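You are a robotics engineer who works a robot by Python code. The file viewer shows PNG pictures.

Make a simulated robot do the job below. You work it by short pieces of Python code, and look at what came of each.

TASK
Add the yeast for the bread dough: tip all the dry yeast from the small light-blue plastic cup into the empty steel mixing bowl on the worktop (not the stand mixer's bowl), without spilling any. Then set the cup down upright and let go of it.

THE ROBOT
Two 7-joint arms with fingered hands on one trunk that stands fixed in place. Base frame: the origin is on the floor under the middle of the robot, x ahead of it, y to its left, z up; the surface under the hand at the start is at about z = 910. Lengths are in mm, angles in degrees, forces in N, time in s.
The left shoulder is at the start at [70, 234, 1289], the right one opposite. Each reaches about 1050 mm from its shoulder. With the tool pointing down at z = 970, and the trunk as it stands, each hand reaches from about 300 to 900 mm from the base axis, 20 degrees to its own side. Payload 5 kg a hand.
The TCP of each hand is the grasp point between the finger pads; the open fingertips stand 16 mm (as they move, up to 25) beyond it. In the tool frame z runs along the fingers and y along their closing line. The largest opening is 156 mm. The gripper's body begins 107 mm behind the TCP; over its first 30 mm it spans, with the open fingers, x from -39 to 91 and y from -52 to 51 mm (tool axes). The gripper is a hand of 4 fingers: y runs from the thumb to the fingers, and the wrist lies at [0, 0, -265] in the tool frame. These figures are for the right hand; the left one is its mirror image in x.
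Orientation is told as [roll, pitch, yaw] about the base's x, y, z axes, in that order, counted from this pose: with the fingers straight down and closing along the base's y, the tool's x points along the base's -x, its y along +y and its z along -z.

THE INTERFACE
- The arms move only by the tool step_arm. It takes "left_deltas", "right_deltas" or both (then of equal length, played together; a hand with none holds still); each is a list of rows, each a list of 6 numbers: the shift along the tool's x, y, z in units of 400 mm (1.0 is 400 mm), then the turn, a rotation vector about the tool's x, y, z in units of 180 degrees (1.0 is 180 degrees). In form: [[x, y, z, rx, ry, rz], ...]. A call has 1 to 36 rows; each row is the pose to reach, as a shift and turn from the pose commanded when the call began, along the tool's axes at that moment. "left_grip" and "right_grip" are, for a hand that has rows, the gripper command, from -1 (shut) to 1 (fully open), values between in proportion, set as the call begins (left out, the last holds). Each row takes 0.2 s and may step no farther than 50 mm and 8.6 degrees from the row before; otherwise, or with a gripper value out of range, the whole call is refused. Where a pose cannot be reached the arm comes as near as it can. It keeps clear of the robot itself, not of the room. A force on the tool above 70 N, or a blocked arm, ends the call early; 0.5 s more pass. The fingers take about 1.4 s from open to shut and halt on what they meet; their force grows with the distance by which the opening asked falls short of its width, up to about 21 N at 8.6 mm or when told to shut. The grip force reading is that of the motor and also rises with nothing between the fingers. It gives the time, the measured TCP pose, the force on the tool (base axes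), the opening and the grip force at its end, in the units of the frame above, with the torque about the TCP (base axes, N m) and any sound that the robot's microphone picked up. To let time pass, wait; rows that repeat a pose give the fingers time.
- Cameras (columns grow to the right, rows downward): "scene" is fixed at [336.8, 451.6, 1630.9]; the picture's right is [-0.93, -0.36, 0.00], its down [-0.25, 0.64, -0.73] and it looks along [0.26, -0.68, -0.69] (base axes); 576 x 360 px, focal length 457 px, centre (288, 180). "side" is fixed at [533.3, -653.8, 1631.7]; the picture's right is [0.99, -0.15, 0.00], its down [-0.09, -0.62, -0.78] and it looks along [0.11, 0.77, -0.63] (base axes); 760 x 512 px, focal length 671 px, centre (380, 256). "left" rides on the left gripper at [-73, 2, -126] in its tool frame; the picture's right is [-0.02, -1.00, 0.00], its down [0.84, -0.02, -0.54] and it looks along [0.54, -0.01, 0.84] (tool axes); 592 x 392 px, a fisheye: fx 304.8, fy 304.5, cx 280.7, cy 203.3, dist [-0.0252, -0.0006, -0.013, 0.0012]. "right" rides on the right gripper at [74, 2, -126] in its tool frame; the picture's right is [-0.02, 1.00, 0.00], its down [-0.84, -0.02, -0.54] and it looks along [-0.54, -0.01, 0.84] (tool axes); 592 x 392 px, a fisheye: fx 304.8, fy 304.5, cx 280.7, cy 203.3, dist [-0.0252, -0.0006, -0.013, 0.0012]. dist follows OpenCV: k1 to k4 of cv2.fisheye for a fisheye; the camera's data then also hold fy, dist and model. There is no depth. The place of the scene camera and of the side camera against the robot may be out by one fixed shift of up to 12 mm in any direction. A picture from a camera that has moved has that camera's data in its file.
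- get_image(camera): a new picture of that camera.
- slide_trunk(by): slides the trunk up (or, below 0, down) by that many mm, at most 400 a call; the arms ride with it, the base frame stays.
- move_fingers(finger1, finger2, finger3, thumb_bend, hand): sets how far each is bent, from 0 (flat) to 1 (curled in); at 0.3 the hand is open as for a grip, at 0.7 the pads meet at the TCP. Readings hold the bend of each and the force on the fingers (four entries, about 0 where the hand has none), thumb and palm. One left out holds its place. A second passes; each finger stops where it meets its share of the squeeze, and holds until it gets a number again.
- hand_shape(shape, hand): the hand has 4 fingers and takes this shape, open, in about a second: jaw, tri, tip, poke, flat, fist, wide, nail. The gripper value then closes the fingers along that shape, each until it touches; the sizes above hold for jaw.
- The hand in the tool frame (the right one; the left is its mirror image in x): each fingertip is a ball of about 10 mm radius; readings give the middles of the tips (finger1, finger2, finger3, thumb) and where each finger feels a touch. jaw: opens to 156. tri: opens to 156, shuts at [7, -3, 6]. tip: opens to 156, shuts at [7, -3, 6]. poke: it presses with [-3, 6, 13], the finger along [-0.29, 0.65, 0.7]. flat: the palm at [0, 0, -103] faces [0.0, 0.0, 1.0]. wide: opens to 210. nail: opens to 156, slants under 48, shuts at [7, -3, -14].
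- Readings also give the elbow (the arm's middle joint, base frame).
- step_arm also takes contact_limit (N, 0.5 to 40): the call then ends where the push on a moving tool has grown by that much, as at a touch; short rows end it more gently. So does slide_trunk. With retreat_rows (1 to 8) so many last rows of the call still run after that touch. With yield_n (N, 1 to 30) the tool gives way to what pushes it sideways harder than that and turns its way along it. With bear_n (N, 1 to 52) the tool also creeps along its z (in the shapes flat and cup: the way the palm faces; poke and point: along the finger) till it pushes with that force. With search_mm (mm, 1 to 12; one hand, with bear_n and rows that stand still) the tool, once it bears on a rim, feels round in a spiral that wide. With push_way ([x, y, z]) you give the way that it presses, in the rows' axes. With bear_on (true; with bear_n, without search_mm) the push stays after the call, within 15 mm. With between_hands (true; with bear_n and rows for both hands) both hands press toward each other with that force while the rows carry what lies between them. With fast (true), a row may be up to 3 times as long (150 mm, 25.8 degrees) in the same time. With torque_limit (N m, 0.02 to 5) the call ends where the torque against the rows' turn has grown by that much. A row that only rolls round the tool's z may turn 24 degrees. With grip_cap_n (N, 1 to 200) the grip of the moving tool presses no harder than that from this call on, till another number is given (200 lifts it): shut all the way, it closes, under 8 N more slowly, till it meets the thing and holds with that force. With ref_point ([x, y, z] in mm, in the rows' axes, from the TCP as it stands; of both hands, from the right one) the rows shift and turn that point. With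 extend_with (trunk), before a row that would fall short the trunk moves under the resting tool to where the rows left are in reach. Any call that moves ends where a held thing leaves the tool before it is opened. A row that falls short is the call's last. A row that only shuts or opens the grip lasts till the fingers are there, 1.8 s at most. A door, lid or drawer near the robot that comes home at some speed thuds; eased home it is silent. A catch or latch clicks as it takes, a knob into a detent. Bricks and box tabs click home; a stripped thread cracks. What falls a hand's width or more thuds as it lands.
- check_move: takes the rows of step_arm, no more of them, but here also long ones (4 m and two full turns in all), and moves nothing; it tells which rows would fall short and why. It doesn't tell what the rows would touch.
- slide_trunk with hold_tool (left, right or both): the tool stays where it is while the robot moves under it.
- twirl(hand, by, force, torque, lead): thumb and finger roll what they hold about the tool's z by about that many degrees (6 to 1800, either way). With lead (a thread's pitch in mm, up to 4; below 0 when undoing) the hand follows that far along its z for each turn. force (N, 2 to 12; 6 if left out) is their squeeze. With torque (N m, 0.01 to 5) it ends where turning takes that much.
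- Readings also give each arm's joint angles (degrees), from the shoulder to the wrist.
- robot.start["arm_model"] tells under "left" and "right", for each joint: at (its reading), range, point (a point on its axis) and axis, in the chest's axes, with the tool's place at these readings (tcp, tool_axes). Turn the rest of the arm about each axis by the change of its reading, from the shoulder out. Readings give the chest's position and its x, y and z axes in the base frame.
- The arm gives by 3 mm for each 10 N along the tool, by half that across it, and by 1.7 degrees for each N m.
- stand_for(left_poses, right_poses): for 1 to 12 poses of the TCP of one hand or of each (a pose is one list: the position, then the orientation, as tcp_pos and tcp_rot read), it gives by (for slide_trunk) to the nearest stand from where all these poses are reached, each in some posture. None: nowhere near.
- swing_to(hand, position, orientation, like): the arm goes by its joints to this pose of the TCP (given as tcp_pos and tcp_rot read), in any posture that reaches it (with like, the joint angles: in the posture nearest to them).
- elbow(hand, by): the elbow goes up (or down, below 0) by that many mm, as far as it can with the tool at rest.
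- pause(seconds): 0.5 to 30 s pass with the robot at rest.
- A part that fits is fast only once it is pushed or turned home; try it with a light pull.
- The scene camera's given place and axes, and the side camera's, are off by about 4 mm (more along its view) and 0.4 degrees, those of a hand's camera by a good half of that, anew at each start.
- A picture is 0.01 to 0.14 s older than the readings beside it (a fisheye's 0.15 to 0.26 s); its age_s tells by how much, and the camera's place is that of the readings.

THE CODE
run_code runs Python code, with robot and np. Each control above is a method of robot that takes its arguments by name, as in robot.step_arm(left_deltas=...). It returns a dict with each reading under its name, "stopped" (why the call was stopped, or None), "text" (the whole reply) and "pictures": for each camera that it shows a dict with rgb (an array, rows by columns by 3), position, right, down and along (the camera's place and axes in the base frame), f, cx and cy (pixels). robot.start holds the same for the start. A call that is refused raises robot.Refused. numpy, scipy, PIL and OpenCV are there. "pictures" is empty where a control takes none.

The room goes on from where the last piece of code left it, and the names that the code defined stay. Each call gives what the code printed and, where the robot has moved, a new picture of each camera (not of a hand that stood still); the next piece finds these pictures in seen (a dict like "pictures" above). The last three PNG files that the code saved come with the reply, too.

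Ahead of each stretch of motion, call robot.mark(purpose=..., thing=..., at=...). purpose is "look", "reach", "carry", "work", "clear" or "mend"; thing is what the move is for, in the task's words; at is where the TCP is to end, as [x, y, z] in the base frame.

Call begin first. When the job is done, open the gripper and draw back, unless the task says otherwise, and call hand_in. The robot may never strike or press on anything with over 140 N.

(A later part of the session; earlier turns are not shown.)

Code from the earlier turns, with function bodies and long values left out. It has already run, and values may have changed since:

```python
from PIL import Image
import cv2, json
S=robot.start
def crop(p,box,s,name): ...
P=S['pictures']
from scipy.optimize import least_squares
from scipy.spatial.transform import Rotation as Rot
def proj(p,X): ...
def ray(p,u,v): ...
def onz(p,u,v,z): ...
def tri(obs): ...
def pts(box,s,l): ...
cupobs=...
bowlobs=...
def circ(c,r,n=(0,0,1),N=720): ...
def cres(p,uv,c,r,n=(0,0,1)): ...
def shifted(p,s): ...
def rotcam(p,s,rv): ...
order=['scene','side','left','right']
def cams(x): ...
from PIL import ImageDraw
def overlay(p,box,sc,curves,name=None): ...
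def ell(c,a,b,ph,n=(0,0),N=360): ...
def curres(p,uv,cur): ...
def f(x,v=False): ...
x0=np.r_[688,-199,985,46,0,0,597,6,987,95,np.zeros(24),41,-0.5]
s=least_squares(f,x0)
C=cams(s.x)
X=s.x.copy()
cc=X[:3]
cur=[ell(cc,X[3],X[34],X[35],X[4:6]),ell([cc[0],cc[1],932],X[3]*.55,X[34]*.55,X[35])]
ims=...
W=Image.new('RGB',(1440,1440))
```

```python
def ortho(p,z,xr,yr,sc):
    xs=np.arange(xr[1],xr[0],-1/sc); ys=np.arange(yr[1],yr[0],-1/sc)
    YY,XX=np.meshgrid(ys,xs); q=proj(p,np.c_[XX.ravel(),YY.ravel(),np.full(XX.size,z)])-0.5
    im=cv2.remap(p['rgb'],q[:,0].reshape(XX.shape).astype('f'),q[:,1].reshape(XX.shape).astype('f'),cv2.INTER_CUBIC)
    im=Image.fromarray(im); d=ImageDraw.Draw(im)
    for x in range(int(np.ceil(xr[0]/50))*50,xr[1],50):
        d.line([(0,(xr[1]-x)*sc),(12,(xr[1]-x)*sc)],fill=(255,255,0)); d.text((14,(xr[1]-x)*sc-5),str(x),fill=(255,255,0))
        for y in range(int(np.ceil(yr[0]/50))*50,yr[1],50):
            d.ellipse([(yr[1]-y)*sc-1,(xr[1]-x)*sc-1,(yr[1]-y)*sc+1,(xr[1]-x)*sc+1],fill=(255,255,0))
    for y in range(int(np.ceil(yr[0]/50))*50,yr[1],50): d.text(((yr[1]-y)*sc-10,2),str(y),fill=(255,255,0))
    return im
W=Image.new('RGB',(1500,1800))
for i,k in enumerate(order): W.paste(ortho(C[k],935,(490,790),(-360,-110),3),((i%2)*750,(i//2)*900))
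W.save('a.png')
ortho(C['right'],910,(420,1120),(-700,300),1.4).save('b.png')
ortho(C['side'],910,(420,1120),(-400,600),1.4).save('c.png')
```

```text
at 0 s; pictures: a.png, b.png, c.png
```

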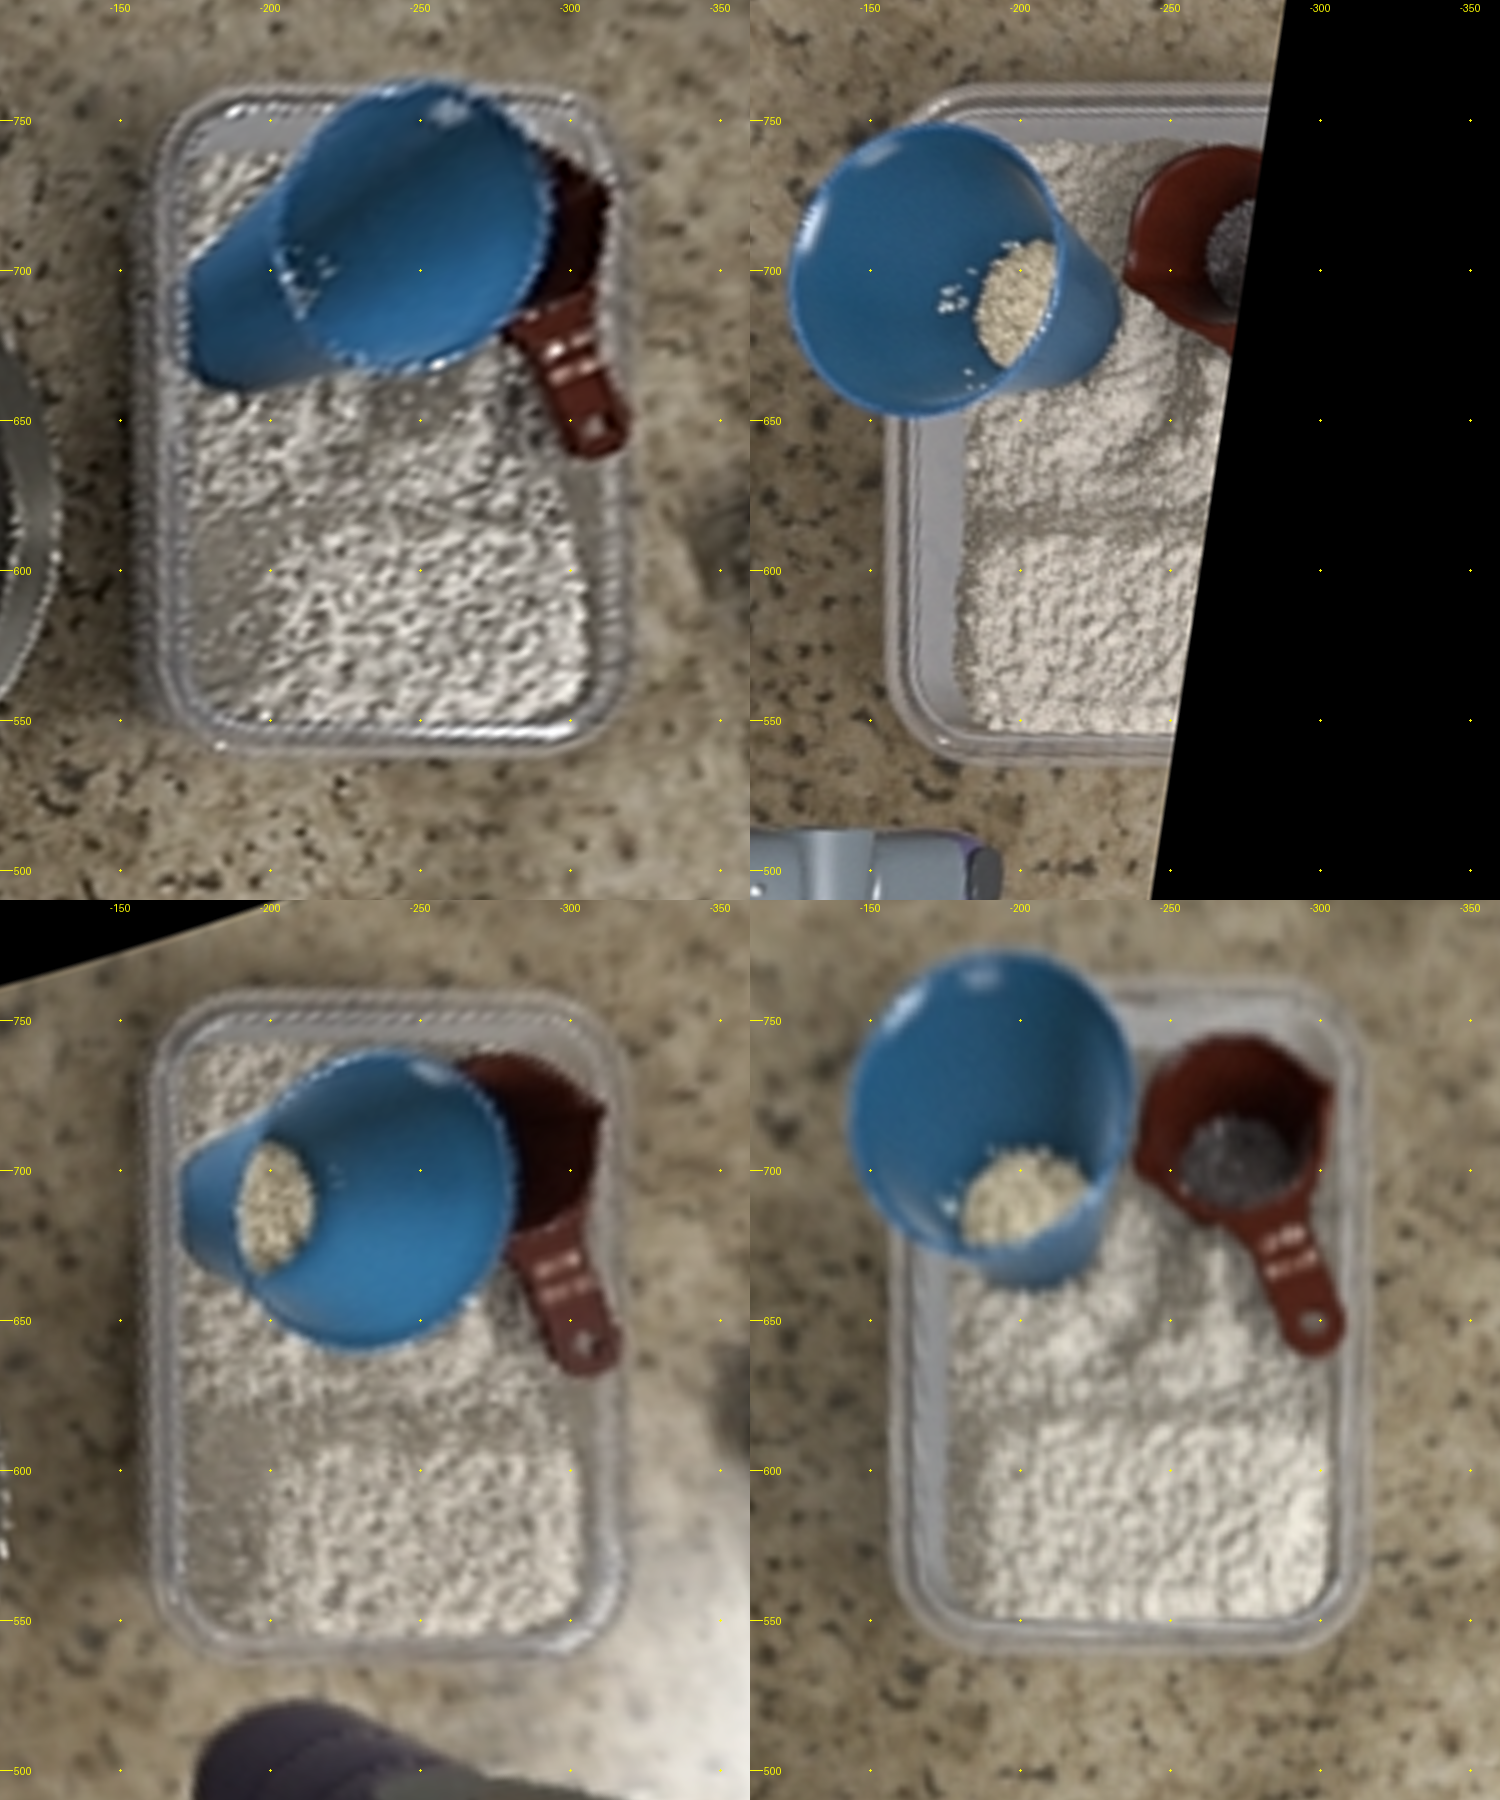

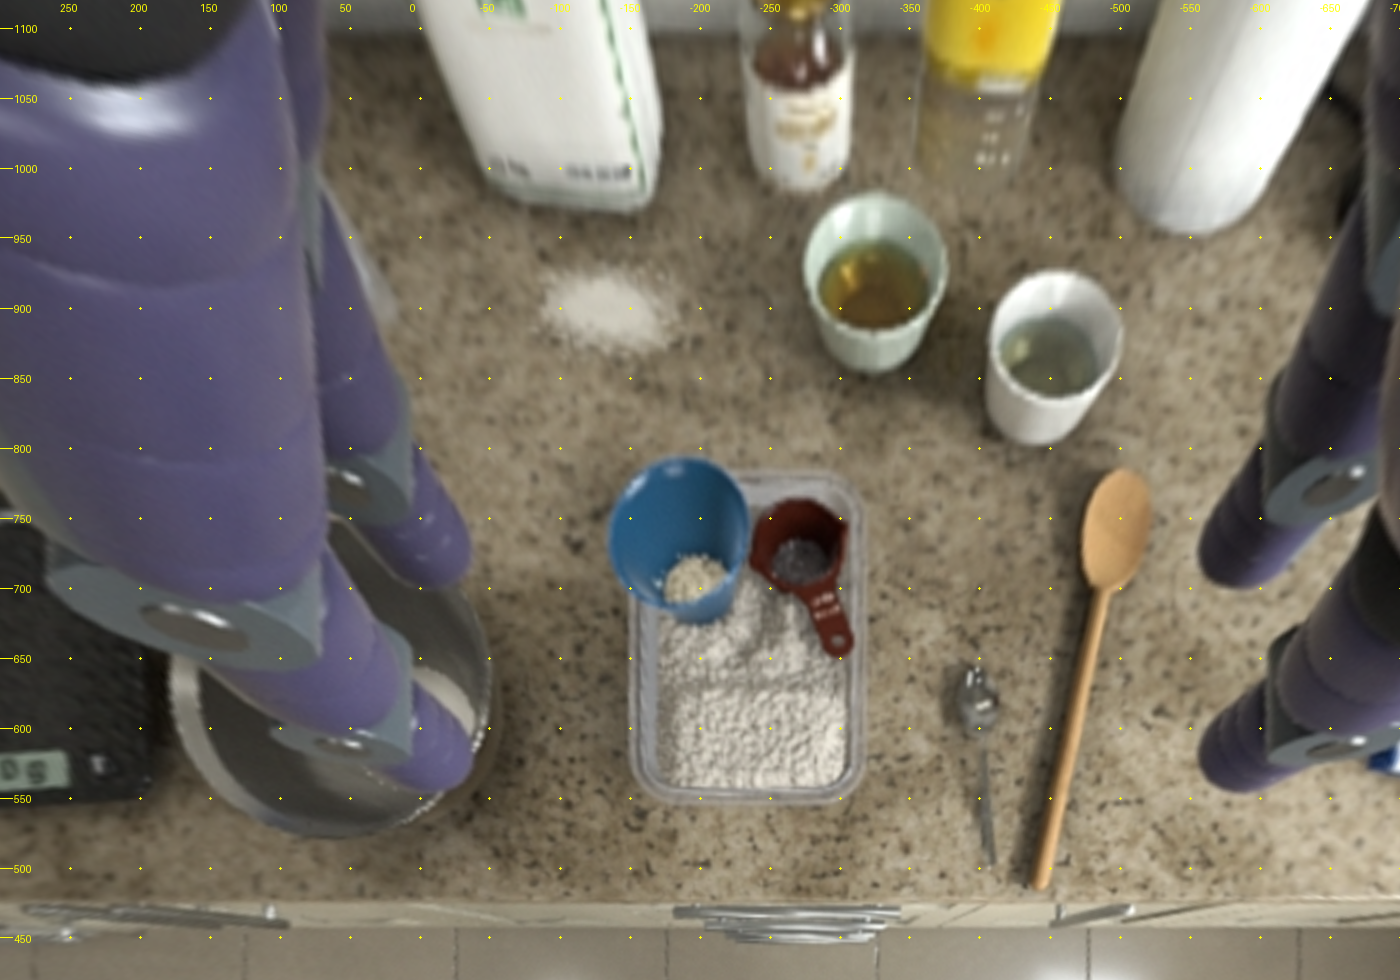

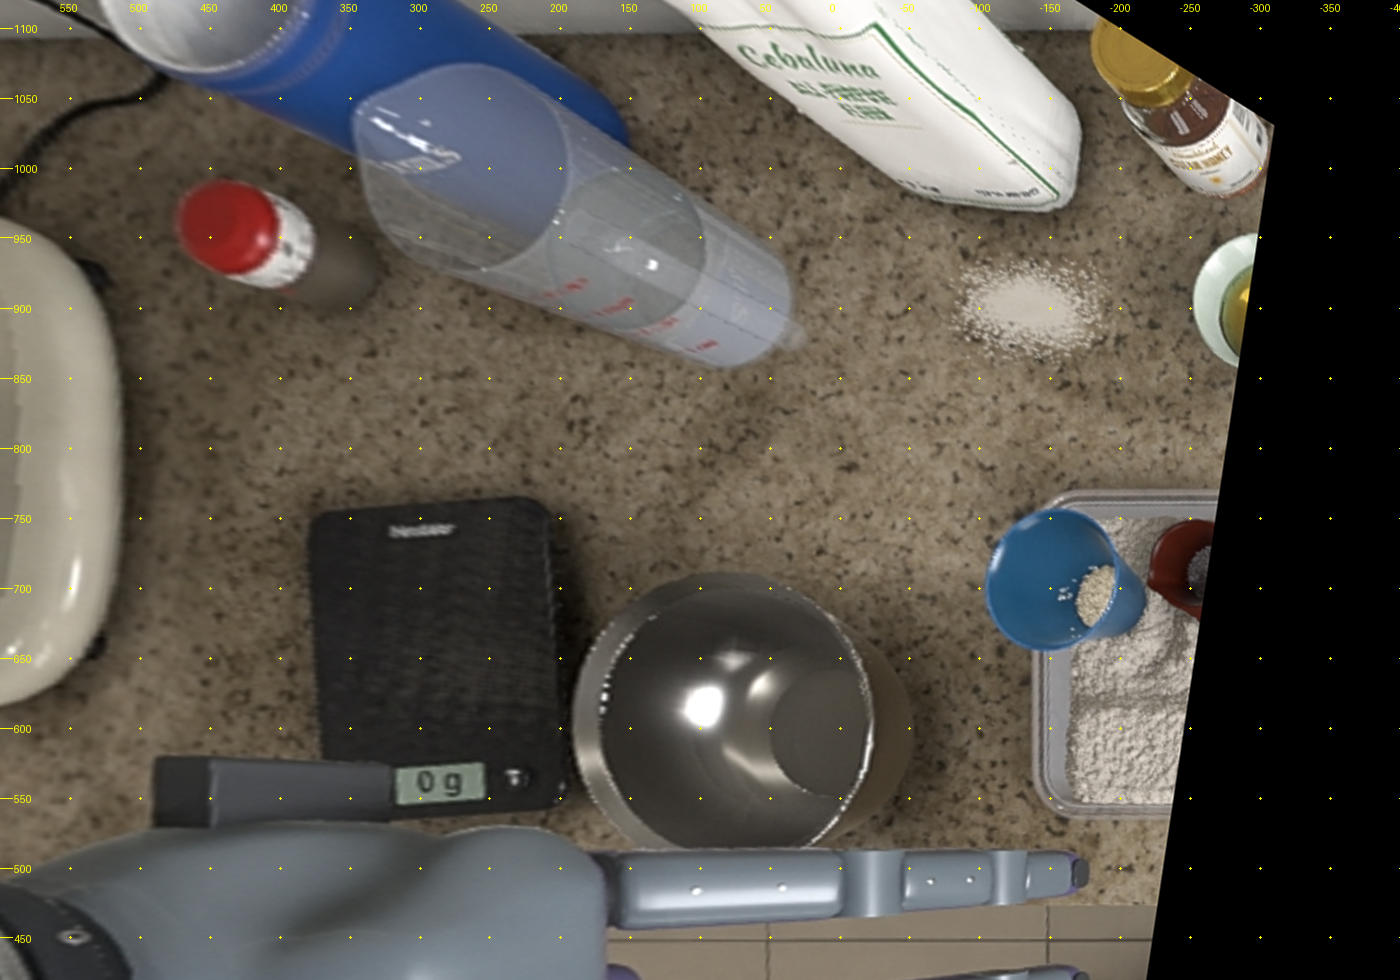

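```python
from scipy import ndimage as ndi
boxes={'side':(400,390,520,510),'scene':(210,135,290,215),'right':(290,160,380,250),'left':(435,10,515,90)}
masks={}
for k,b in boxes.items():
    im=np.array(Image.fromarray(P[k]['rgb']).crop(b).resize(((b[2]-b[0])*6,(b[3]-b[1])*6),Image.BICUBIC)).astype(float)
    m=(im[...,2]-im[...,0])>14
    l,n=ndi.label(m); m=l==np.argmax(np.bincount(l.ravel())[1:])+1
    masks[k]=ndi.binary_fill_holes(ndi.binary_closing(m,iterations=4))
for z in range(910,983,5):
    out=[]
    for k,b in boxes.items():
        best=0
        for sc in np.arange(0.2,1.05,0.01):
            q=((proj(C[k],ell([cc[0],cc[1],z],X[3]*sc,X[34]*sc,X[35]))-b[:2])*6).astype(int)
            ok=(q>=0).all() and (q<masks[k].shape[0]).all() and masks[k][q[:,1],q[:,0]].mean()>0.93
            if ok: best=sc
        out.append(round(best*44.2,1))
    print(z,out)
crop(P['scene'],(80,0,240,200),6,'a.png')
crop(P['side'],(60,130,340,500),3,'b.png')
crop(P['scene'],(300,0,400,100),8,'c.png')
```

```text
910 [np.float64(17.2), 0.0, np.float64(14.1), np.float64(17.2)]
915 [np.float64(20.3), np.float64(12.8), np.float64(16.8), np.float64(20.3)]
920 [np.float64(23.4), np.float64(18.1), np.float64(19.0), np.float64(22.5)]
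925 [np.float64(24.8), np.float64(22.5), np.float64(21.2), np.float64(24.3)]
930 [np.float64(26.5), np.float64(24.8), np.float64(23.4), np.float64(26.1)]
935 [np.float64(27.8), np.float64(26.5), np.float64(25.2), np.float64(27.8)]
940 [np.float64(29.2), np.float64(27.4), np.float64(27.4), np.float64(29.6)]
945 [np.float64(30.5), np.float64(29.2), np.float64(29.6), np.float64(31.4)]
950 [np.float64(32.3), np.float64(30.9), np.float64(31.8), np.float64(33.2)]
955 [np.float64(34.0), np.float64(32.7), np.float64(34.0), np.float64(34.9)]
960 [np.float64(36.2), np.float64(35.4), np.float64(36.7), np.float64(36.7)]
965 [np.float64(38.0), np.float64(37.6), np.float64(38.5), np.float64(38.5)]
970 [np.float64(40.2), np.float64(40.2), np.float64(40.2), np.float64(40.2)]
975 [np.float64(42.4), np.float64(42.0), np.float64(42.4), np.float64(42.4)]
980 [np.float64(44.2), np.float64(44.2), np.float64(43.8), np.float64(44.2)]
at 0 s; pictures: a.png, b.png, c.png
```

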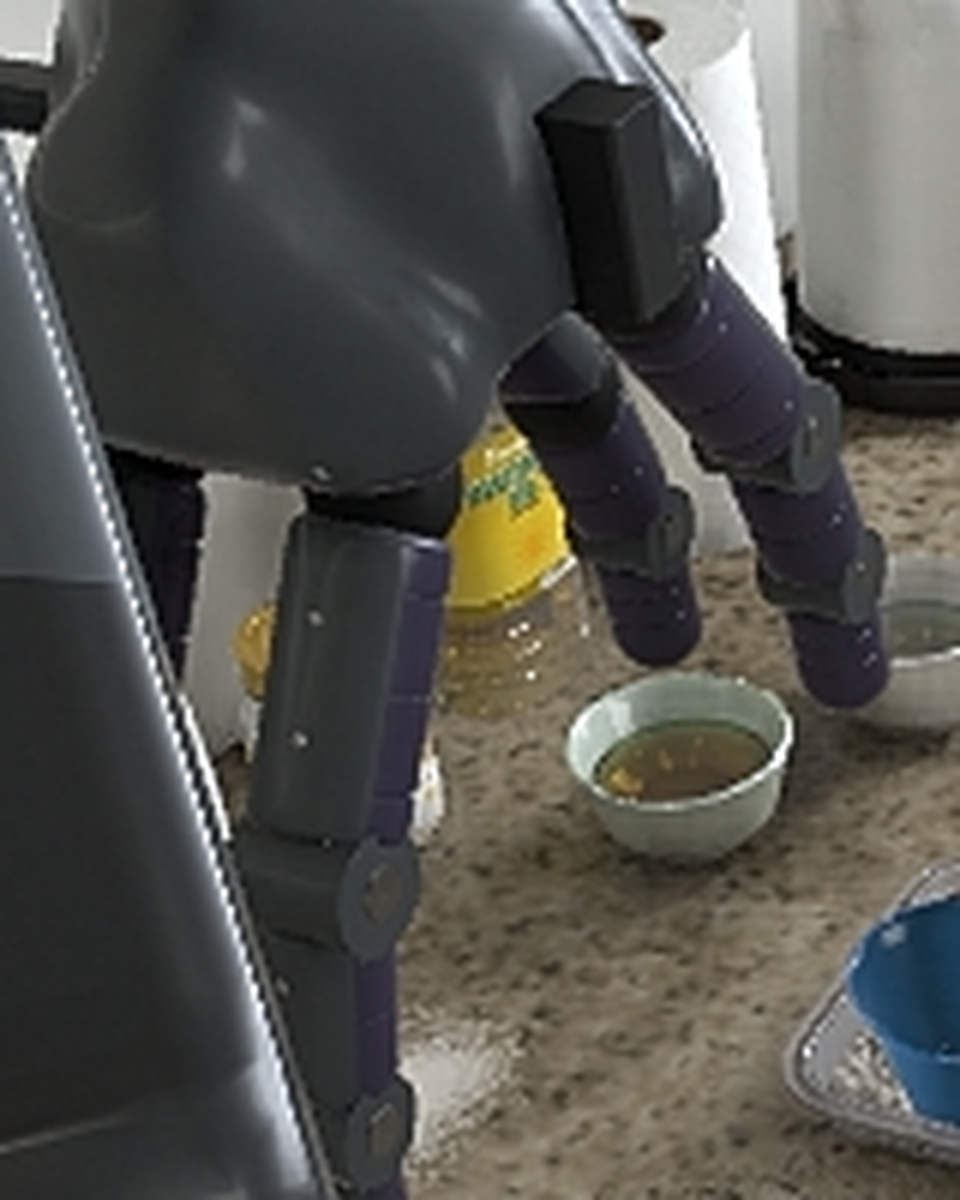

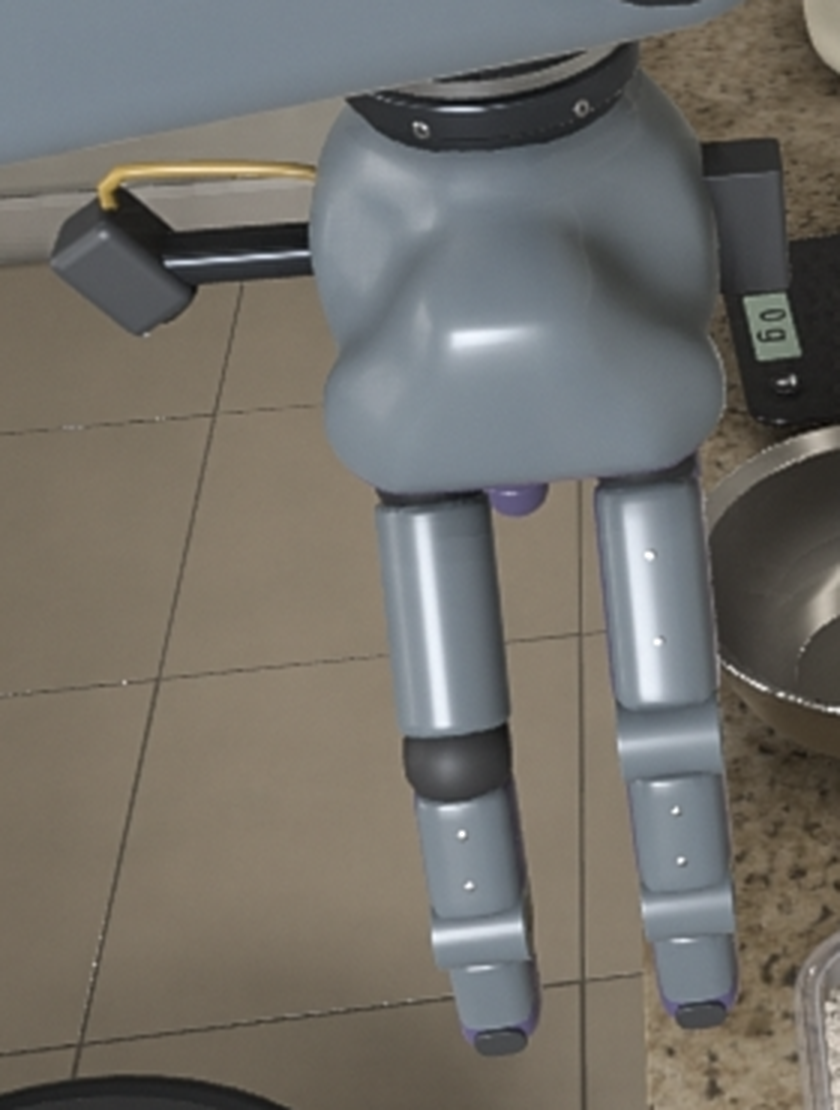

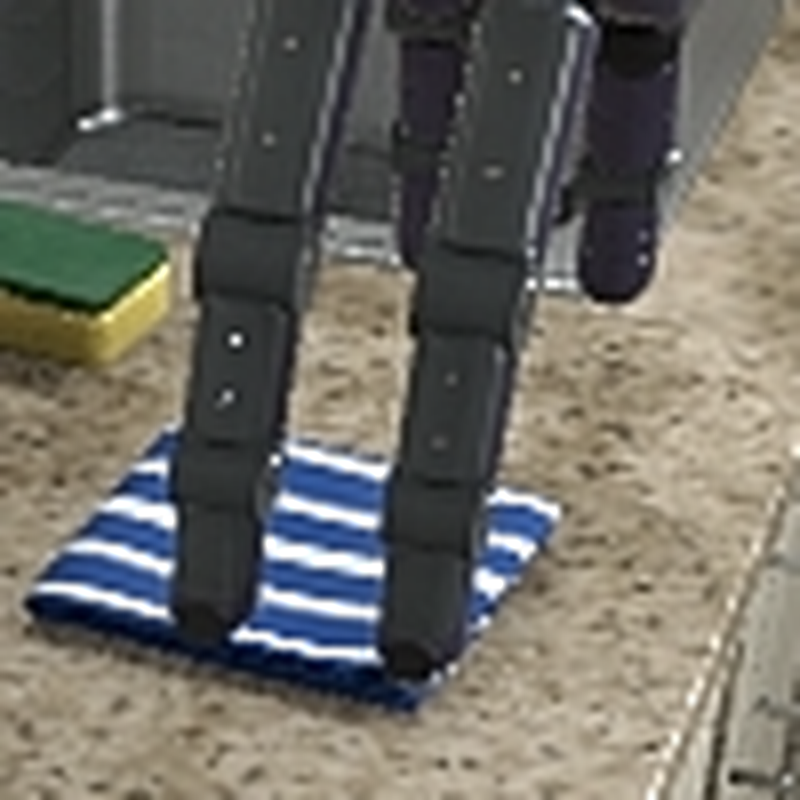

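```python
from scipy.spatial.transform import Slerp
R0=np.diag([-1.,1,-1])
def Rx(a): return Rot.from_euler('x',a,degrees=True).as_matrix()
def Rz(a): return Rot.from_euler('z',a,degrees=True).as_matrix()
def Rof(rpy): return Rot.from_euler('xyz',rpy,degrees=True).as_matrix()@R0
def rpy(R): return Rot.from_matrix(R@R0.T).as_euler('xyz',degrees=True)
cmd=[np.array(S['right_tcp_pos']),Rof(S['right_tcp_rot'])]
def rows_of(poses,base=None):
    p0,Rb=base or cmd
    return [list(Rb.T@(np.array(p)-p0)/400)+list(Rot.from_matrix(Rb.T@R).as_rotvec()/np.pi) for p,R in poses]
TH=33
Rg=Rx(-TH)@Rz(90)@R0
cup=np.array([689.,-201,981.5]); bowl=np.array([597.,7.5,984])
mid=np.array([690,-201,963.]); pg=mid-10*Rg[:,2]
lip_t=Rg.T@(cup+[0,-43,0]-pg)
print('pg',pg,rpy(Rg),'lip',lip_t)
def pourpose(a,lip):
    R=Rx(a)@Rg; return (np.array(lip)-R@lip_t,R)
seq=[(np.array([600,-250,1140.]),Rx(-10)@Rz(50)@R0),(np.array([690,-205,1040.]),Rx(-25)@Rz(90)@R0),(pg,Rg),(pg+[0,0,40],Rg),
 pourpose(20,(665,-195,1040)),pourpose(35,(635,-135,1040)),pourpose(48,(610,-70,1030)),pourpose(60,(597,-20,1020)),pourpose(75,(597,5,1012)),pourpose(100,(597,10,1008)),pourpose(125,(597,10,1015)),pourpose(135,(597,10,1025))]
for p,R in seq: print(p,rpy(R),'wrist',p-265*R[:,2])
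r=robot.check_move(right_deltas=rows_of(seq)); print(r['text'])
```

```text
pg [ 690.   -195.55  971.39] [-0. 33. 90.] lip [46.14  1.   17.9 ]
[ 600. -250. 1140.] [-6.47  7.64 49.57] wrist [ 600.   -203.98 1400.97]
[ 690. -205. 1040.] [-0. 25. 90.] wrist [ 690.    -93.01 1280.17]
[ 690.   -195.55  971.39] [-0. 33. 90.] wrist [ 690.    -51.22 1193.63]
[ 690.   -195.55 1011.39] [-0. 33. 90.] wrist [ 690.    -51.22 1233.63]
[ 666.   -146.02 1047.07] [ 0. 13. 90.] wrist [ 666.    -86.4  1305.27]
[ 636.    -89.51 1059.5 ] [ 0. -2. 90.] wrist [ 636.    -98.76 1324.34]
[ 611.    -30.07 1059.24] [  0. -15.  90.] wrist [ 611.    -98.65 1315.21]
[ 598.     12.98 1056.9 ] [  0. -27.  90.] wrist [ 598.   -107.33 1293.02]
[ 598.     27.31 1056.18] [  0. -42.  90.] wrist [ 598.   -150.01 1253.11]
[ 598.     11.55 1057.47] [  0. -67.  90.] wrist [ 598.   -232.39 1161.01]
[ 598.     -9.5  1060.49] [180. -88. -90.] wrist [ 598.   -274.34 1051.24]
[ 598.    -17.11 1066.41] [180. -78. -90.] wrist [ 598.   -276.31 1011.31]
right hand would fall short: row 2, 3, 4, 5, 6, 12 (row 2: joint 1, 2 at its end (1 is at the shoulder); short by 40.0 mm and 12.0 degrees; another posture of the arm reaches the last pose; with extend_with the robot looks for a place from which the rows are in reach)
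right fingertips at the last pose, as now bent (base frame): [[511.0, -6.0, 1045.0], [511.0, -15.0, 1088.0], [685.0, -15.0, 1088.0], [685.0, -6.0, 1045.0]]
at 0 s; pictures: scene, side
```

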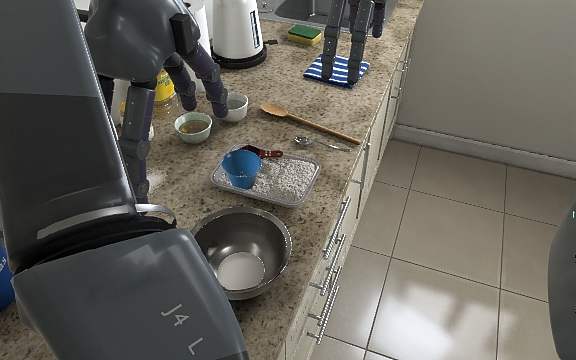

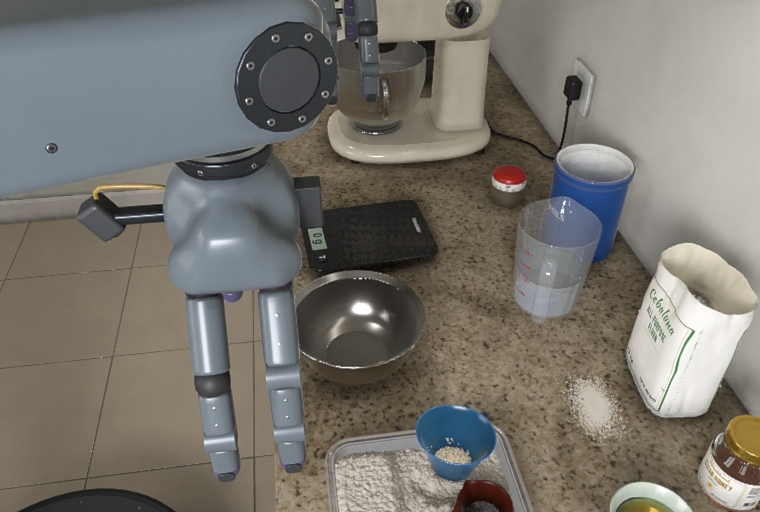

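```python
AM=S['arm_model']; chest=np.array(S['chest position'])
def fk(side,q,dz=0):
    m=AM[side]; R=np.eye(3); t=np.zeros(3); J=[]; A=[]
    for i in range(7):
        a=np.array(m['axis'][i]); a=a/np.linalg.norm(a); p=np.array(m['point'][i])
        J.append(R@p+t); A.append(R@a)
        Ri=Rot.from_rotvec(a*np.radians(q[i]-m['at'][i])).as_matrix()
        t=R@(p-Ri@p)+t; R=R@Ri
    off=chest+[0,0,dz]
    return R@np.array(m['tcp'])+t+off, R@np.array(m['tool_axes']).T, np.array(J)+off, np.array(A)
def ik(side,p,R,q0,dz=0,it=60,mar=2):
    q=np.array(q0,float); lo,hi=np.array(AM[side]['range']).T; lo=lo+mar; hi=hi-mar
    for k in range(it):
        pp,RR,J,A=fk(side,q,dz)
        e=np.r_[(p-pp)/300,Rot.from_matrix(R@RR.T).as_rotvec()]
        if np.linalg.norm(e)<1e-3 and (q>=lo-1e-6).all() and (q<=hi+1e-6).all(): break
        Jm=np.r_[np.cross(A,pp-J).T/300,A.T]
        act=np.ones(7)
        for rep in range(3):
            Ja=Jm*act; dq=Ja.T@np.linalg.solve(Ja@Ja.T+1e-3*np.eye(6),e)
            bad=((q>=hi-1e-6)&(dq>0))|((q<=lo+1e-6)&(dq<0))
            if not bad.any(): break
            act[bad]=0
        dq=np.degrees(dq); dq*=min(1,10/max(np.abs(dq).max(),1e-9)); q=np.clip(q+dq,lo,hi)
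    return q,np.linalg.norm(e[:3])*300,np.degrees(np.linalg.norm(e[3:]))
def follow(side,seq,q0,dz=0,n=6,v=True):
    q=np.array(q0,float); p0,Ra,_,_=fk(side,q,dz); out=[]
    for p,R in seq:
        sl=Slerp([0,1],Rot.from_matrix([Ra,R]))
        for u in np.linspace(0,1,n+1)[1:]:
            q,ep,er=ik(side,p0+(p-p0)*u,sl(u).as_matrix(),q,dz,it=20)
        p0,Ra=p,R; out.append((q.copy(),ep,er))
        if v: print(np.round(p),np.round(q),'err %.0f %.0f'%(ep,er),'elbow',np.round(fk(side,q,dz)[2][3]))
    return out
qR=np.array(S['right_joint angles']); qL=np.array(S['left_joint angles'])
print('R1'); follow('right',seq,qR)
def plan(head,camside,side,endhead,TH=33):
    # head: heading of tool z; camside +1: tool x is the upper side
    Rg=Rz(head+90)@Rx(-TH)@Rz(90*camside)@R0
    pg=mid-10*Rg[:,2]; h=np.array([np.cos(np.radians(head)),np.sin(np.radians(head)),0])
    lt=Rg.T@(cup+43*h-pg); ax=np.cross([0,0,1],h)
    def pp(a,yaw,lip):
        R=Rz(yaw)@Rot.from_rotvec(ax*np.radians(a)).as_matrix()@Rg; return (np.array(lip)-R@lt,R)
    dy=endhead-head
    return [(pg+[0,0,70],Rg),(pg,Rg),(pg+[0,0,50],Rg),pp(15,dy*.3,(650,-130,1050)),pp(35,dy*.7,(610,-40,1040)),pp(60,dy,(597,5,1020)),pp(90,dy,(597,8,1010)),pp(125,dy,(597,8,1015))]
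print('R2'); follow('right',plan(90,-1,'right',200),qR)
print('L1'); follow('left',plan(-100,1,'left',-190),qL)
print('R1 other branch'); 
for q0 in ([90,40,70,80,-80,90,0],[90,40,-70,80,80,90,0]):
    q,ep,er=ik('right',*seq[1],q0,it=200); print(q,ep,er); follow('right',seq[1:],q)
```

```text
R1
[ 600. -250. 1140.] [-35. 143.  30.  94. -57.  78.  70.] err 0 0 elbow [ 258. -430. 1514.]
[ 690. -205. 1040.] [-64. 145.  56.  83. -85.  86.  40.] err 33 6 elbow [ 350. -412. 1407.]
[ 690. -196.  971.] [-64. 145.  51.  89. -90.  81.  46.] err 65 11 elbow [ 351. -414. 1404.]
[ 690. -196. 1011.] [-64. 145.  55.  87. -90.  86.  45.] err 57 10 elbow [ 351. -412. 1406.]
[ 666. -146. 1047.] [-64. 145.  58.  84. -76.  82.  42.] err 23 4 elbow [ 350. -412. 1408.]
[ 636.  -90. 1060.] [-64. 145.  58.  86. -66.  75.  42.] err 4 1 elbow [ 350. -411. 1408.]
[ 611.  -30. 1059.] [-64. 144.  57.  91. -57.  64.  41.] err 0 0 elbow [ 347. -419. 1406.]
[ 598.   13. 1057.] [-64. 142.  54.  95. -47.  52.  36.] err 0 0 elbow [ 341. -429. 1401.]
[ 598.   27. 1056.] [-64. 138.  47.  99. -27.  40.  16.] err 0 0 elbow [ 329. -450. 1391.]
[ 598.   12. 1057.] [-64. 134.  33. 106.  23.  40. -36.] err 0 0 elbow [ 314. -472. 1379.]
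[ 598.  -10. 1060.] [-64. 145.  18. 106.  59.  67. -68.] err 9 1 elbow [ 347. -426. 1391.]
[ 598.  -17. 1066.] [-64. 145.  16. 107.  64.  75. -71.] err 26 4 elbow [ 347. -427. 1390.]
R2
[ 690. -206. 1041.] [-64. 131.  41.  77. -30.  63.   0.] err 0 0 elbow [ 301. -485. 1376.]
[ 690. -206.  971.] [-64. 137.  28.  78. -16.  55. -11.] err 0 0 elbow [ 322. -462. 1381.]
[ 690. -206. 1021.] [-58. 136.  28.  79. -17.  58.  -8.] err 0 0 elbow [ 310. -465. 1404.]
[ 678. -171. 1053.] [-63. 145.  42.  70. -39.  76. -18.] err 0 0 elbow [ 348. -416. 1406.]
[ 655.  -49. 1060.] [-64. 145.  60.  89. -69.  72. -31.] err 30 5 elbow [ 350. -411. 1409.]
[ 628.   17. 1057.] [-64. 145.  64. 104. -93.  56. -39.] err 8 1 elbow [ 350. -410. 1411.]
[ 606.   12. 1058.] [ -64.  140.   61.  127. -144.   55.    3.] err 0 0 elbow [ 336. -435. 1403.]
[ 578.    2. 1060.] [ -64.  145.   62.  138. -162.   77.   20.] err 49 19 elbow [ 350. -411. 1410.]
L1
[ 691. -196. 1041.] [ 80.   7. -81.  50. -73.  73.  27.] err 0 0 elbow [ 418.  247. 1237.]
[ 691. -196.  971.] [ 76.   7. -82.  48. -75.  69.  24.] err 0 0 elbow [ 412.  242. 1207.]
[ 691. -196. 1021.] [ 79.   7. -81.  49. -74.  72.  26.] err 0 0 elbow [ 417.  247. 1228.]
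[ 681.  -91. 1053.] [ 87.  10. -85.  49. -77.  91.   2.] err 0 0 elbow [ 421.  264. 1276.]
[ 654.  -28. 1060.] [ 94.  20. -90.  72. -89.  91. -21.] err 0 0 elbow [ 411.  323. 1311.]
[ 629.   -2. 1057.] [  97.   37.  -94.  103. -108.   75.  -30.] err 0 0 elbow [ 369.  418. 1324.]
[ 607.    5. 1059.] [  96.   44. -100.  128. -148.   72.   -3.] err 0 0 elbow [ 346.  453. 1315.]
[ 578.   10. 1061.] [ 126.  -12. -145.  129. -161.  100.   69.] err 0 0 elbow [ 361.  144. 1468.]
R1 other branch
[  81.62   31.13  -75.15   72.46 -120.74  112.93   34.15] 0.0013350860813083805 0.00016216126881585875
[ 690. -205. 1040.] [  82.   31.  -75.   72. -121.  113.   34.] err 0 0 elbow [ 385. -387. 1252.]
[ 690. -196.  971.] [  79.   26.  -81.   68. -127.  111.   37.] err 0 0 elbow [ 395. -356. 1230.]
[ 690. -196. 1011.] [  83.   26.  -83.   69. -123.  113.   37.] err 0 0 elbow [ 398. -359. 1256.]
[ 666. -146. 1047.] [  80.   32.  -72.   77. -111.  109.   40.] err 0 0 elbow [ 380. -395. 1248.]
[ 636.  -90. 1060.] [  75.   35.  -66.   84. -102.  103.   45.] err 0 0 elbow [ 367. -412. 1227.]
[ 611.  -30. 1059.] [ 70.  36. -61.  89. -97.  94.  48.] err 0 0 elbow [ 356. -418. 1200.]
[ 598.   13. 1057.] [ 63.  37. -58.  92. -93.  85.  48.] err 0 0 elbow [ 342. -424. 1173.]
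[ 598.   27. 1056.] [ 54.  40. -52.  94. -85.  75.  41.] err 0 0 elbow [ 311. -441. 1138.]
[ 598.   12. 1057.] [ 35.  43. -41.  93. -66.  64.  19.] err 0 0 elbow [ 246. -455. 1080.]
[ 598.  -10. 1060.] [ 20.  35. -31.  87. -48.  67.  -3.] err 0 0 elbow [ 199. -419. 1020.]
[ 598.  -17. 1066.] [ 17.  30. -29.  83. -42.  70.  -9.] err 0 0 elbow [ 189. -395. 1001.]
[ 38.49 -21.     7.83  91.25 125.64 113.   -24.85] 31.275381062775338 5.832394459150719
[ 690. -205. 1040.] [ 38. -21.   8.  91. 126. 113. -25.] err 31 6 elbow [ 300. -111. 1052.]
[ 690. -196.  971.] [ 35. -21.   3.  86. 122. 113. -19.] err 5 1 elbow [ 285. -109. 1040.]
[ 690. -196. 1011.] [ 36. -21.   3.  88. 121. 113. -21.] err 18 3 elbow [ 291. -108. 1045.]
[ 666. -146. 1047.] [ 33. -21.   5.  97. 140. 113. -18.] err 56 12 elbow [ 277. -110. 1032.]
[ 636.  -90. 1060.] [ 26. -21.   4. 105. 159. 113.  -8.] err 69 16 elbow [ 245. -109. 1010.]
[ 611.  -30. 1059.] [ 20. -21.  -5. 110. 162. 113.   2.] err 63 21 elbow [ 211. -104.  994.]
[ 598.   13. 1057.] [ 13. -21. -13. 117. 162. 113.  10.] err 51 29 elbow [ 176. -100.  981.]
[ 598.   27. 1056.] [  9. -21. -18. 124. 162. 113.  16.] err 57 40 elbow [149. -97. 974.]
[ 598.   12. 1057.] [ -5. -21. -30. 137. 162. 102.  35.] err 122 56 elbow [ 71. -92. 967.]
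[ 598.  -10. 1060.] [-19. -21. -37. 142. 162.  75.  56.] err 175 68 elbow [-12. -89. 979.]
[ 598.  -17. 1066.] [ 27.  59. -42. 108. 162. -41. 170.] err 22 21 elbow [ 182. -522. 1123.]
at 0 s; pictures: none, as the robot has not moved
```

```python
cmd=[np.array(S['left_tcp_pos']),Rof(S['left_tcp_rot'])]
for eh in (-140,-155,-170,-185):
    sq=plan(-90,1,'left',eh)
    # denser rows
    dense=[]; prev=tuple(cmd)
    for p,R in sq:
        sl=Slerp([0,1],Rot.from_matrix([prev[1],R]))
        for u in (0.25,0.5,0.75,1): dense.append((prev[0]+(p-prev[0])*u,sl(u).as_matrix()))
        prev=(p,R)
    print(eh,robot.check_move(left_deltas=rows_of(dense))['text'])
    follow('left',sq,qL)
```

```text
-140 left hand would fall short: row 30, 31, 32 (row 30: the arm would meet the other arm; short by 10.0 mm and 10.0 degrees; another posture of the arm reaches the last pose; with extend_with the robot looks for a place from which the rows are in reach)
left fingertips at the last pose, as now bent (base frame): [[530.0, 66.0, 1082.0], [532.0, 67.0, 1038.0], [645.0, -68.0, 1038.0], [644.0, -69.0, 1082.0]]
[ 690. -196. 1041.] [ 81.  11. -82.  58. -77.  68.  41.] err 0 0 elbow [ 417.  272. 1238.]
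[ 690. -196.  971.] [ 76.  11. -83.  56. -78.  63.  38.] err 0 0 elbow [ 411.  268. 1207.]
[ 690. -196. 1021.] [ 79.  11. -82.  58. -77.  66.  40.] err 0 0 elbow [ 415.  271. 1229.]
[ 664.  -83. 1053.] [ 87.  19. -85.  65. -79.  83.  30.] err 0 0 elbow [ 412.  319. 1273.]
[ 637.   -3. 1060.] [ 94.  24. -91.  77. -88.  92.  18.] err 0 0 elbow [ 403.  346. 1314.]
[ 623.   25. 1057.] [ 102.   24. -100.   93. -105.   93.   18.] err 0 0 elbow [ 398.  346. 1354.]
[ 605.   14. 1058.] [ 106.    9. -110.   98. -122.  105.   36.] err 0 0 elbow [ 411.  257. 1379.]
[ 583.   -5. 1060.] [ 115.  -21. -134.   91. -118.  113.   53.] err 7 2 elbow [ 370.   86. 1403.]
-155 every row is in reach
left fingertips at the last pose, as now bent (base frame): [[548.0, 81.0, 1082.0], [549.0, 82.0, 1038.0], [623.0, -78.0, 1038.0], [622.0, -78.0, 1082.0]]
[ 690. -196. 1041.] [ 81.  11. -82.  58. -77.  68.  41.] err 0 0 elbow [ 417.  272. 1238.]
[ 690. -196.  971.] [ 76.  11. -83.  56. -78.  63.  38.] err 0 0 elbow [ 411.  268. 1207.]
[ 690. -196. 1021.] [ 79.  11. -82.  58. -77.  66.  40.] err 0 0 elbow [ 415.  271. 1229.]
[ 667.  -84. 1053.] [ 87.  18. -85.  62. -78.  85.  24.] err 0 0 elbow [ 414.  310. 1273.]
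[ 643.   -9. 1060.] [ 94.  23. -91.  75. -89.  92.   7.] err 0 0 elbow [ 406.  340. 1313.]
[ 627.   18. 1057.] [ 101.   28.  -98.   97. -107.   88.    5.] err 0 0 elbow [ 391.  368. 1349.]
[ 607.   11. 1058.] [ 106.   17. -109.  109. -131.   99.   28.] err 0 0 elbow [ 404.  306. 1376.]
[ 580.   -1. 1060.] [ 115.  -16. -133.  103. -132.  113.   56.] err 0 0 elbow [ 379.  113. 1409.]
-170 every row is in reach
left fingertips at the last pose, as now bent (base frame): [[568.0, 92.0, 1082.0], [570.0, 92.0, 1038.0], [600.0, -81.0, 1038.0], [599.0, -82.0, 1082.0]]
[ 690. -196. 1041.] [ 81.  11. -82.  58. -77.  68.  41.] err 0 0 elbow [ 417.  272. 1238.]
[ 690. -196.  971.] [ 76.  11. -83.  56. -78.  63.  38.] err 0 0 elbow [ 411.  268. 1207.]
[ 690. -196. 1021.] [ 79.  11. -82.  58. -77.  66.  40.] err 0 0 elbow [ 415.  271. 1229.]
[ 671.  -85. 1053.] [ 87.  16. -85.  59. -78.  86.  18.] err 0 0 elbow [ 416.  299. 1273.]
[ 648.  -15. 1060.] [ 94.  22. -91.  74. -89.  92.  -4.] err 0 0 elbow [ 408.  334. 1312.]
[ 630.   10. 1057.] [ 100.   32.  -97.  101. -109.   82.   -9.] err 0 0 elbow [ 382.  390. 1341.]
[ 607.    9. 1058.] [ 104.   27. -106.  119. -140.   90.   17.] err 0 0 elbow [ 390.  366. 1359.]
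[ 578.    4. 1060.] [ 112.   -3. -131.  118. -154.  113.   51.] err 0 0 elbow [ 402.  190. 1400.]
-185 every row is in reach
left fingertips at the last pose, as now bent (base frame): [[591.0, 96.0, 1082.0], [592.0, 96.0, 1038.0], [577.0, -79.0, 1038.0], [575.0, -79.0, 1082.0]]
[ 690. -196. 1041.] [ 81.  11. -82.  58. -77.  68.  41.] err 0 0 elbow [ 417.  272. 1238.]
[ 690. -196.  971.] [ 76.  11. -83.  56. -78.  63.  38.] err 0 0 elbow [ 411.  268. 1207.]
[ 690. -196. 1021.] [ 79.  11. -82.  58. -77.  66.  40.] err 0 0 elbow [ 415.  271. 1229.]
[ 674.  -87. 1053.] [ 87.  14. -85.  56. -78.  88.  13.] err 0 0 elbow [ 418.  288. 1273.]
[ 652.  -23. 1060.] [ 94.  21. -90.  72. -89.  91. -15.] err 0 0 elbow [ 410.  327. 1311.]
[ 630.    1. 1057.] [  98.   35.  -95.  103. -108.   76.  -25.] err 0 0 elbow [ 373.  411. 1328.]
[ 607.    6. 1058.] [  99.   39. -102.  126. -147.   77.    3.] err 0 0 elbow [ 360.  432. 1327.]
[ 577.    9. 1060.] [ 121.   -5. -140.  127. -162.  104.   60.] err 0 0 elbow [ 382.  182. 1446.]
at 0 s; pictures: scene, side
```

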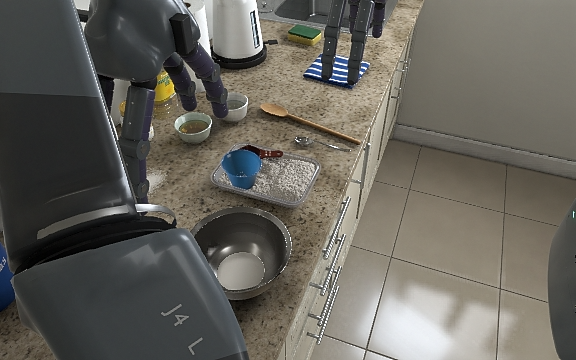

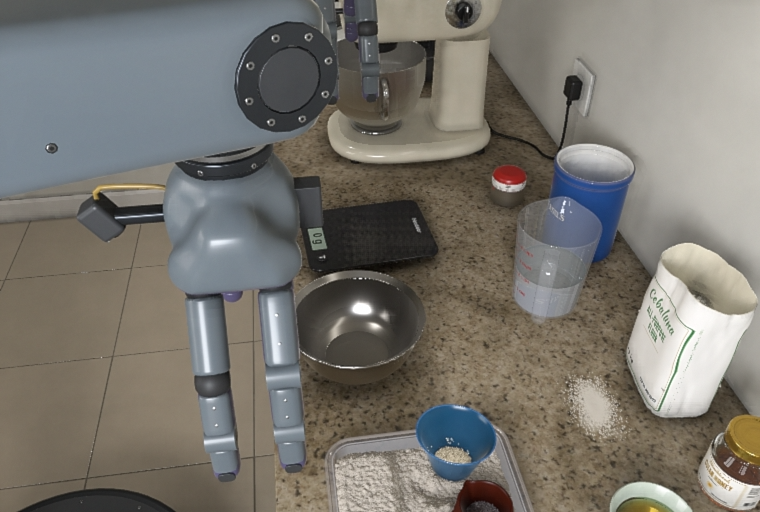

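```python
def plan2(endhead,amax=140,TH=33,back=True):
    Rg=Rx(-TH)@Rz(90)@R0; pg=mid-10*Rg[:,2]; lt=Rg.T@(cup+[0,-43,0]-pg)
    def pp(a,yaw,lip):
        R=Rz(yaw)@Rx(a)@Rg; return (np.array(lip)-R@lt,R)
    dy=endhead+90
    s=[(pg-60*Rg[:,2],Rg),(pg,Rg),(pg+[0,0,50],Rg),pp(10,dy*.3,(660,-140,1055)),pp(20,dy*.65,(620,-50,1050)),pp(40,dy,(597,5,1035)),pp(60,dy,(597,5,1020))]+[pp(a,dy,(597,8,1012)) for a in np.arange(70,amax+1,10)]
    if back: s=s+s[-2:0:-1]
    return s
for eh in (-160,-170,-180,-190,-200,-215,-230,-250,-270):
    sq=plan2(eh)
    print(eh,len(sq),robot.check_move(left_deltas=rows_of(sq))['text'].split('\n')[0])
def family(side,p,R,N=60):
    rng=np.random.default_rng(0); lo,hi=np.array(AM[side]['range']).T; out=[]
    for i in range(N):
        q,ep,er=ik(side,p,R,np.r_[rng.uniform(0,130),rng.uniform(0,70),rng.uniform(-130,0),100,rng.uniform(-160,0),60,0],it=60)
        if ep<1 and er<.3 and q[5]>0 and q[1]<90: out.append(np.r_[q,fk(side,q)[2][3]])
    out=np.array(out); return out[np.argsort(out[:,-1])]
for eh in (-180,-205):
    p,R=plan2(eh,back=False)[-2]; F=family('left',p,R,40); print(eh); print(np.round(F[::max(1,len(F)//8)]))
```

```text
-160 28 left hand would fall short: row 15, 16 (row 15: the arm would meet the robot's body; short by 7.0 mm and 8.0 degrees; another posture of the arm reaches the last pose; with extend_with the robot looks for a place from which the rows are in reach)
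-170 28 left hand would fall short: row 15 (row 15: joint 6 at its end (1 is at the shoulder); short by 4.0 mm and 6.0 degrees; another posture of the arm reaches the last pose; with extend_with the robot looks for a place from which the rows are in reach)
-180 28 left hand would fall short: row 15 (row 15: joint 3, 6 at its end (1 is at the shoulder); short by 3.0 mm and 4.0 degrees; another posture of the arm reaches the last pose; with extend_with the robot looks for a place from which the rows are in reach)
-190 28 left hand would fall short: row 15, 16 (row 15: joint 3, 5 at its end (1 is at the shoulder); short by 9.0 mm and 10.0 degrees; another posture of the arm reaches the last pose; with extend_with the robot looks for a place from which the rows are in reach)
-200 28 left hand would fall short: row 13, 14, 15, 16, 17, 18 (row 13: joint 3, 5 at its end (1 is at the shoulder); short by 9.0 mm and 11.0 degrees; another posture of the arm reaches the last pose; with extend_with the robot looks for a place from which the rows are in reach)
-215 28 every row is in reach
-230 28 every row is in reach
-250 28 left hand would fall short: row 15, 16 (row 15: joint 7 at its end (1 is at the shoulder); short by 9.0 mm and 11.0 degrees; another posture of the arm reaches the last pose; with extend_with the robot looks for a place from which the rows are in reach)
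-270 28 left hand would fall short: row 14, 15, 16 (row 14: joint 7 at its end (1 is at the shoulder); short by 3.0 mm and 4.0 degrees; another posture of the arm reaches the last pose; with extend_with the robot looks for a place from which the rows are in reach)
-180
[[ -11.   19.  -42.  134.  108.   48.  -24.   28.  328.  953.]
 [ -38.  -19.  -27.  134.  100.    7.  -42. -111.  108. 1015.]
 [ -39.  -19.  -27.  134.  101.    7.  -43. -112.  106. 1016.]
 [ 114.   -7. -139.  122. -162.  112.   58.  395.  169. 1410.]
 [ 114.   -7. -139.  122. -162.  112.   58.  395.  169. 1410.]
 [ 114.   -7. -139.  122. -162.  112.   59.  395.  168. 1410.]
 [ 114.   -7. -139.  122. -162.  112.   59.  395.  168. 1411.]
 [ 115.   -8. -139.  122. -162.  112.   59.  394.  167. 1411.]
 [ 115.   -8. -139.  122. -161.  112.   59.  393.  164. 1412.]
 [ 122.  -21. -144.  120. -148.  107.   71.  356.   92. 1439.]]
-205
[[ -21.   22.  -14.  128. -162.    4.  -94.  -20.  358.  972.]
 [ -21.   22.  -14.  128. -162.    4.  -94.  -19.  358.  972.]
 [ -21.   22.  -14.  128. -162.    4.  -93.  -19.  358.  972.]
 [ -21.   22.  -14.  128. -162.    4.  -93.  -19.  358.  972.]
 [ -21.   22.  -14.  128. -162.    4.  -93.  -19.  358.  972.]
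 [ -21.   22.  -14.  128. -162.    4.  -93.  -19.  358.  972.]
 [ -21.   22.  -14.  128. -162.    4.  -93.  -19.  358.  972.]
 [ -21.   22.  -14.  128. -162.    4.  -93.  -19.  358.  972.]
 [ -21.   22.  -14.  128. -162.    4.  -93.  -19.  358.  972.]
 [ -21.   22.  -14.  128. -162.    4.  -93.  -20.  358.  972.]
 [   2.   51.  -41.  138.  128.   35.   -5.  104.  492. 1052.]
 [  49.   60.  -88.  138.  129.   56.   13.  224.  523. 1159.]]
at 0 s; pictures: scene, side
```

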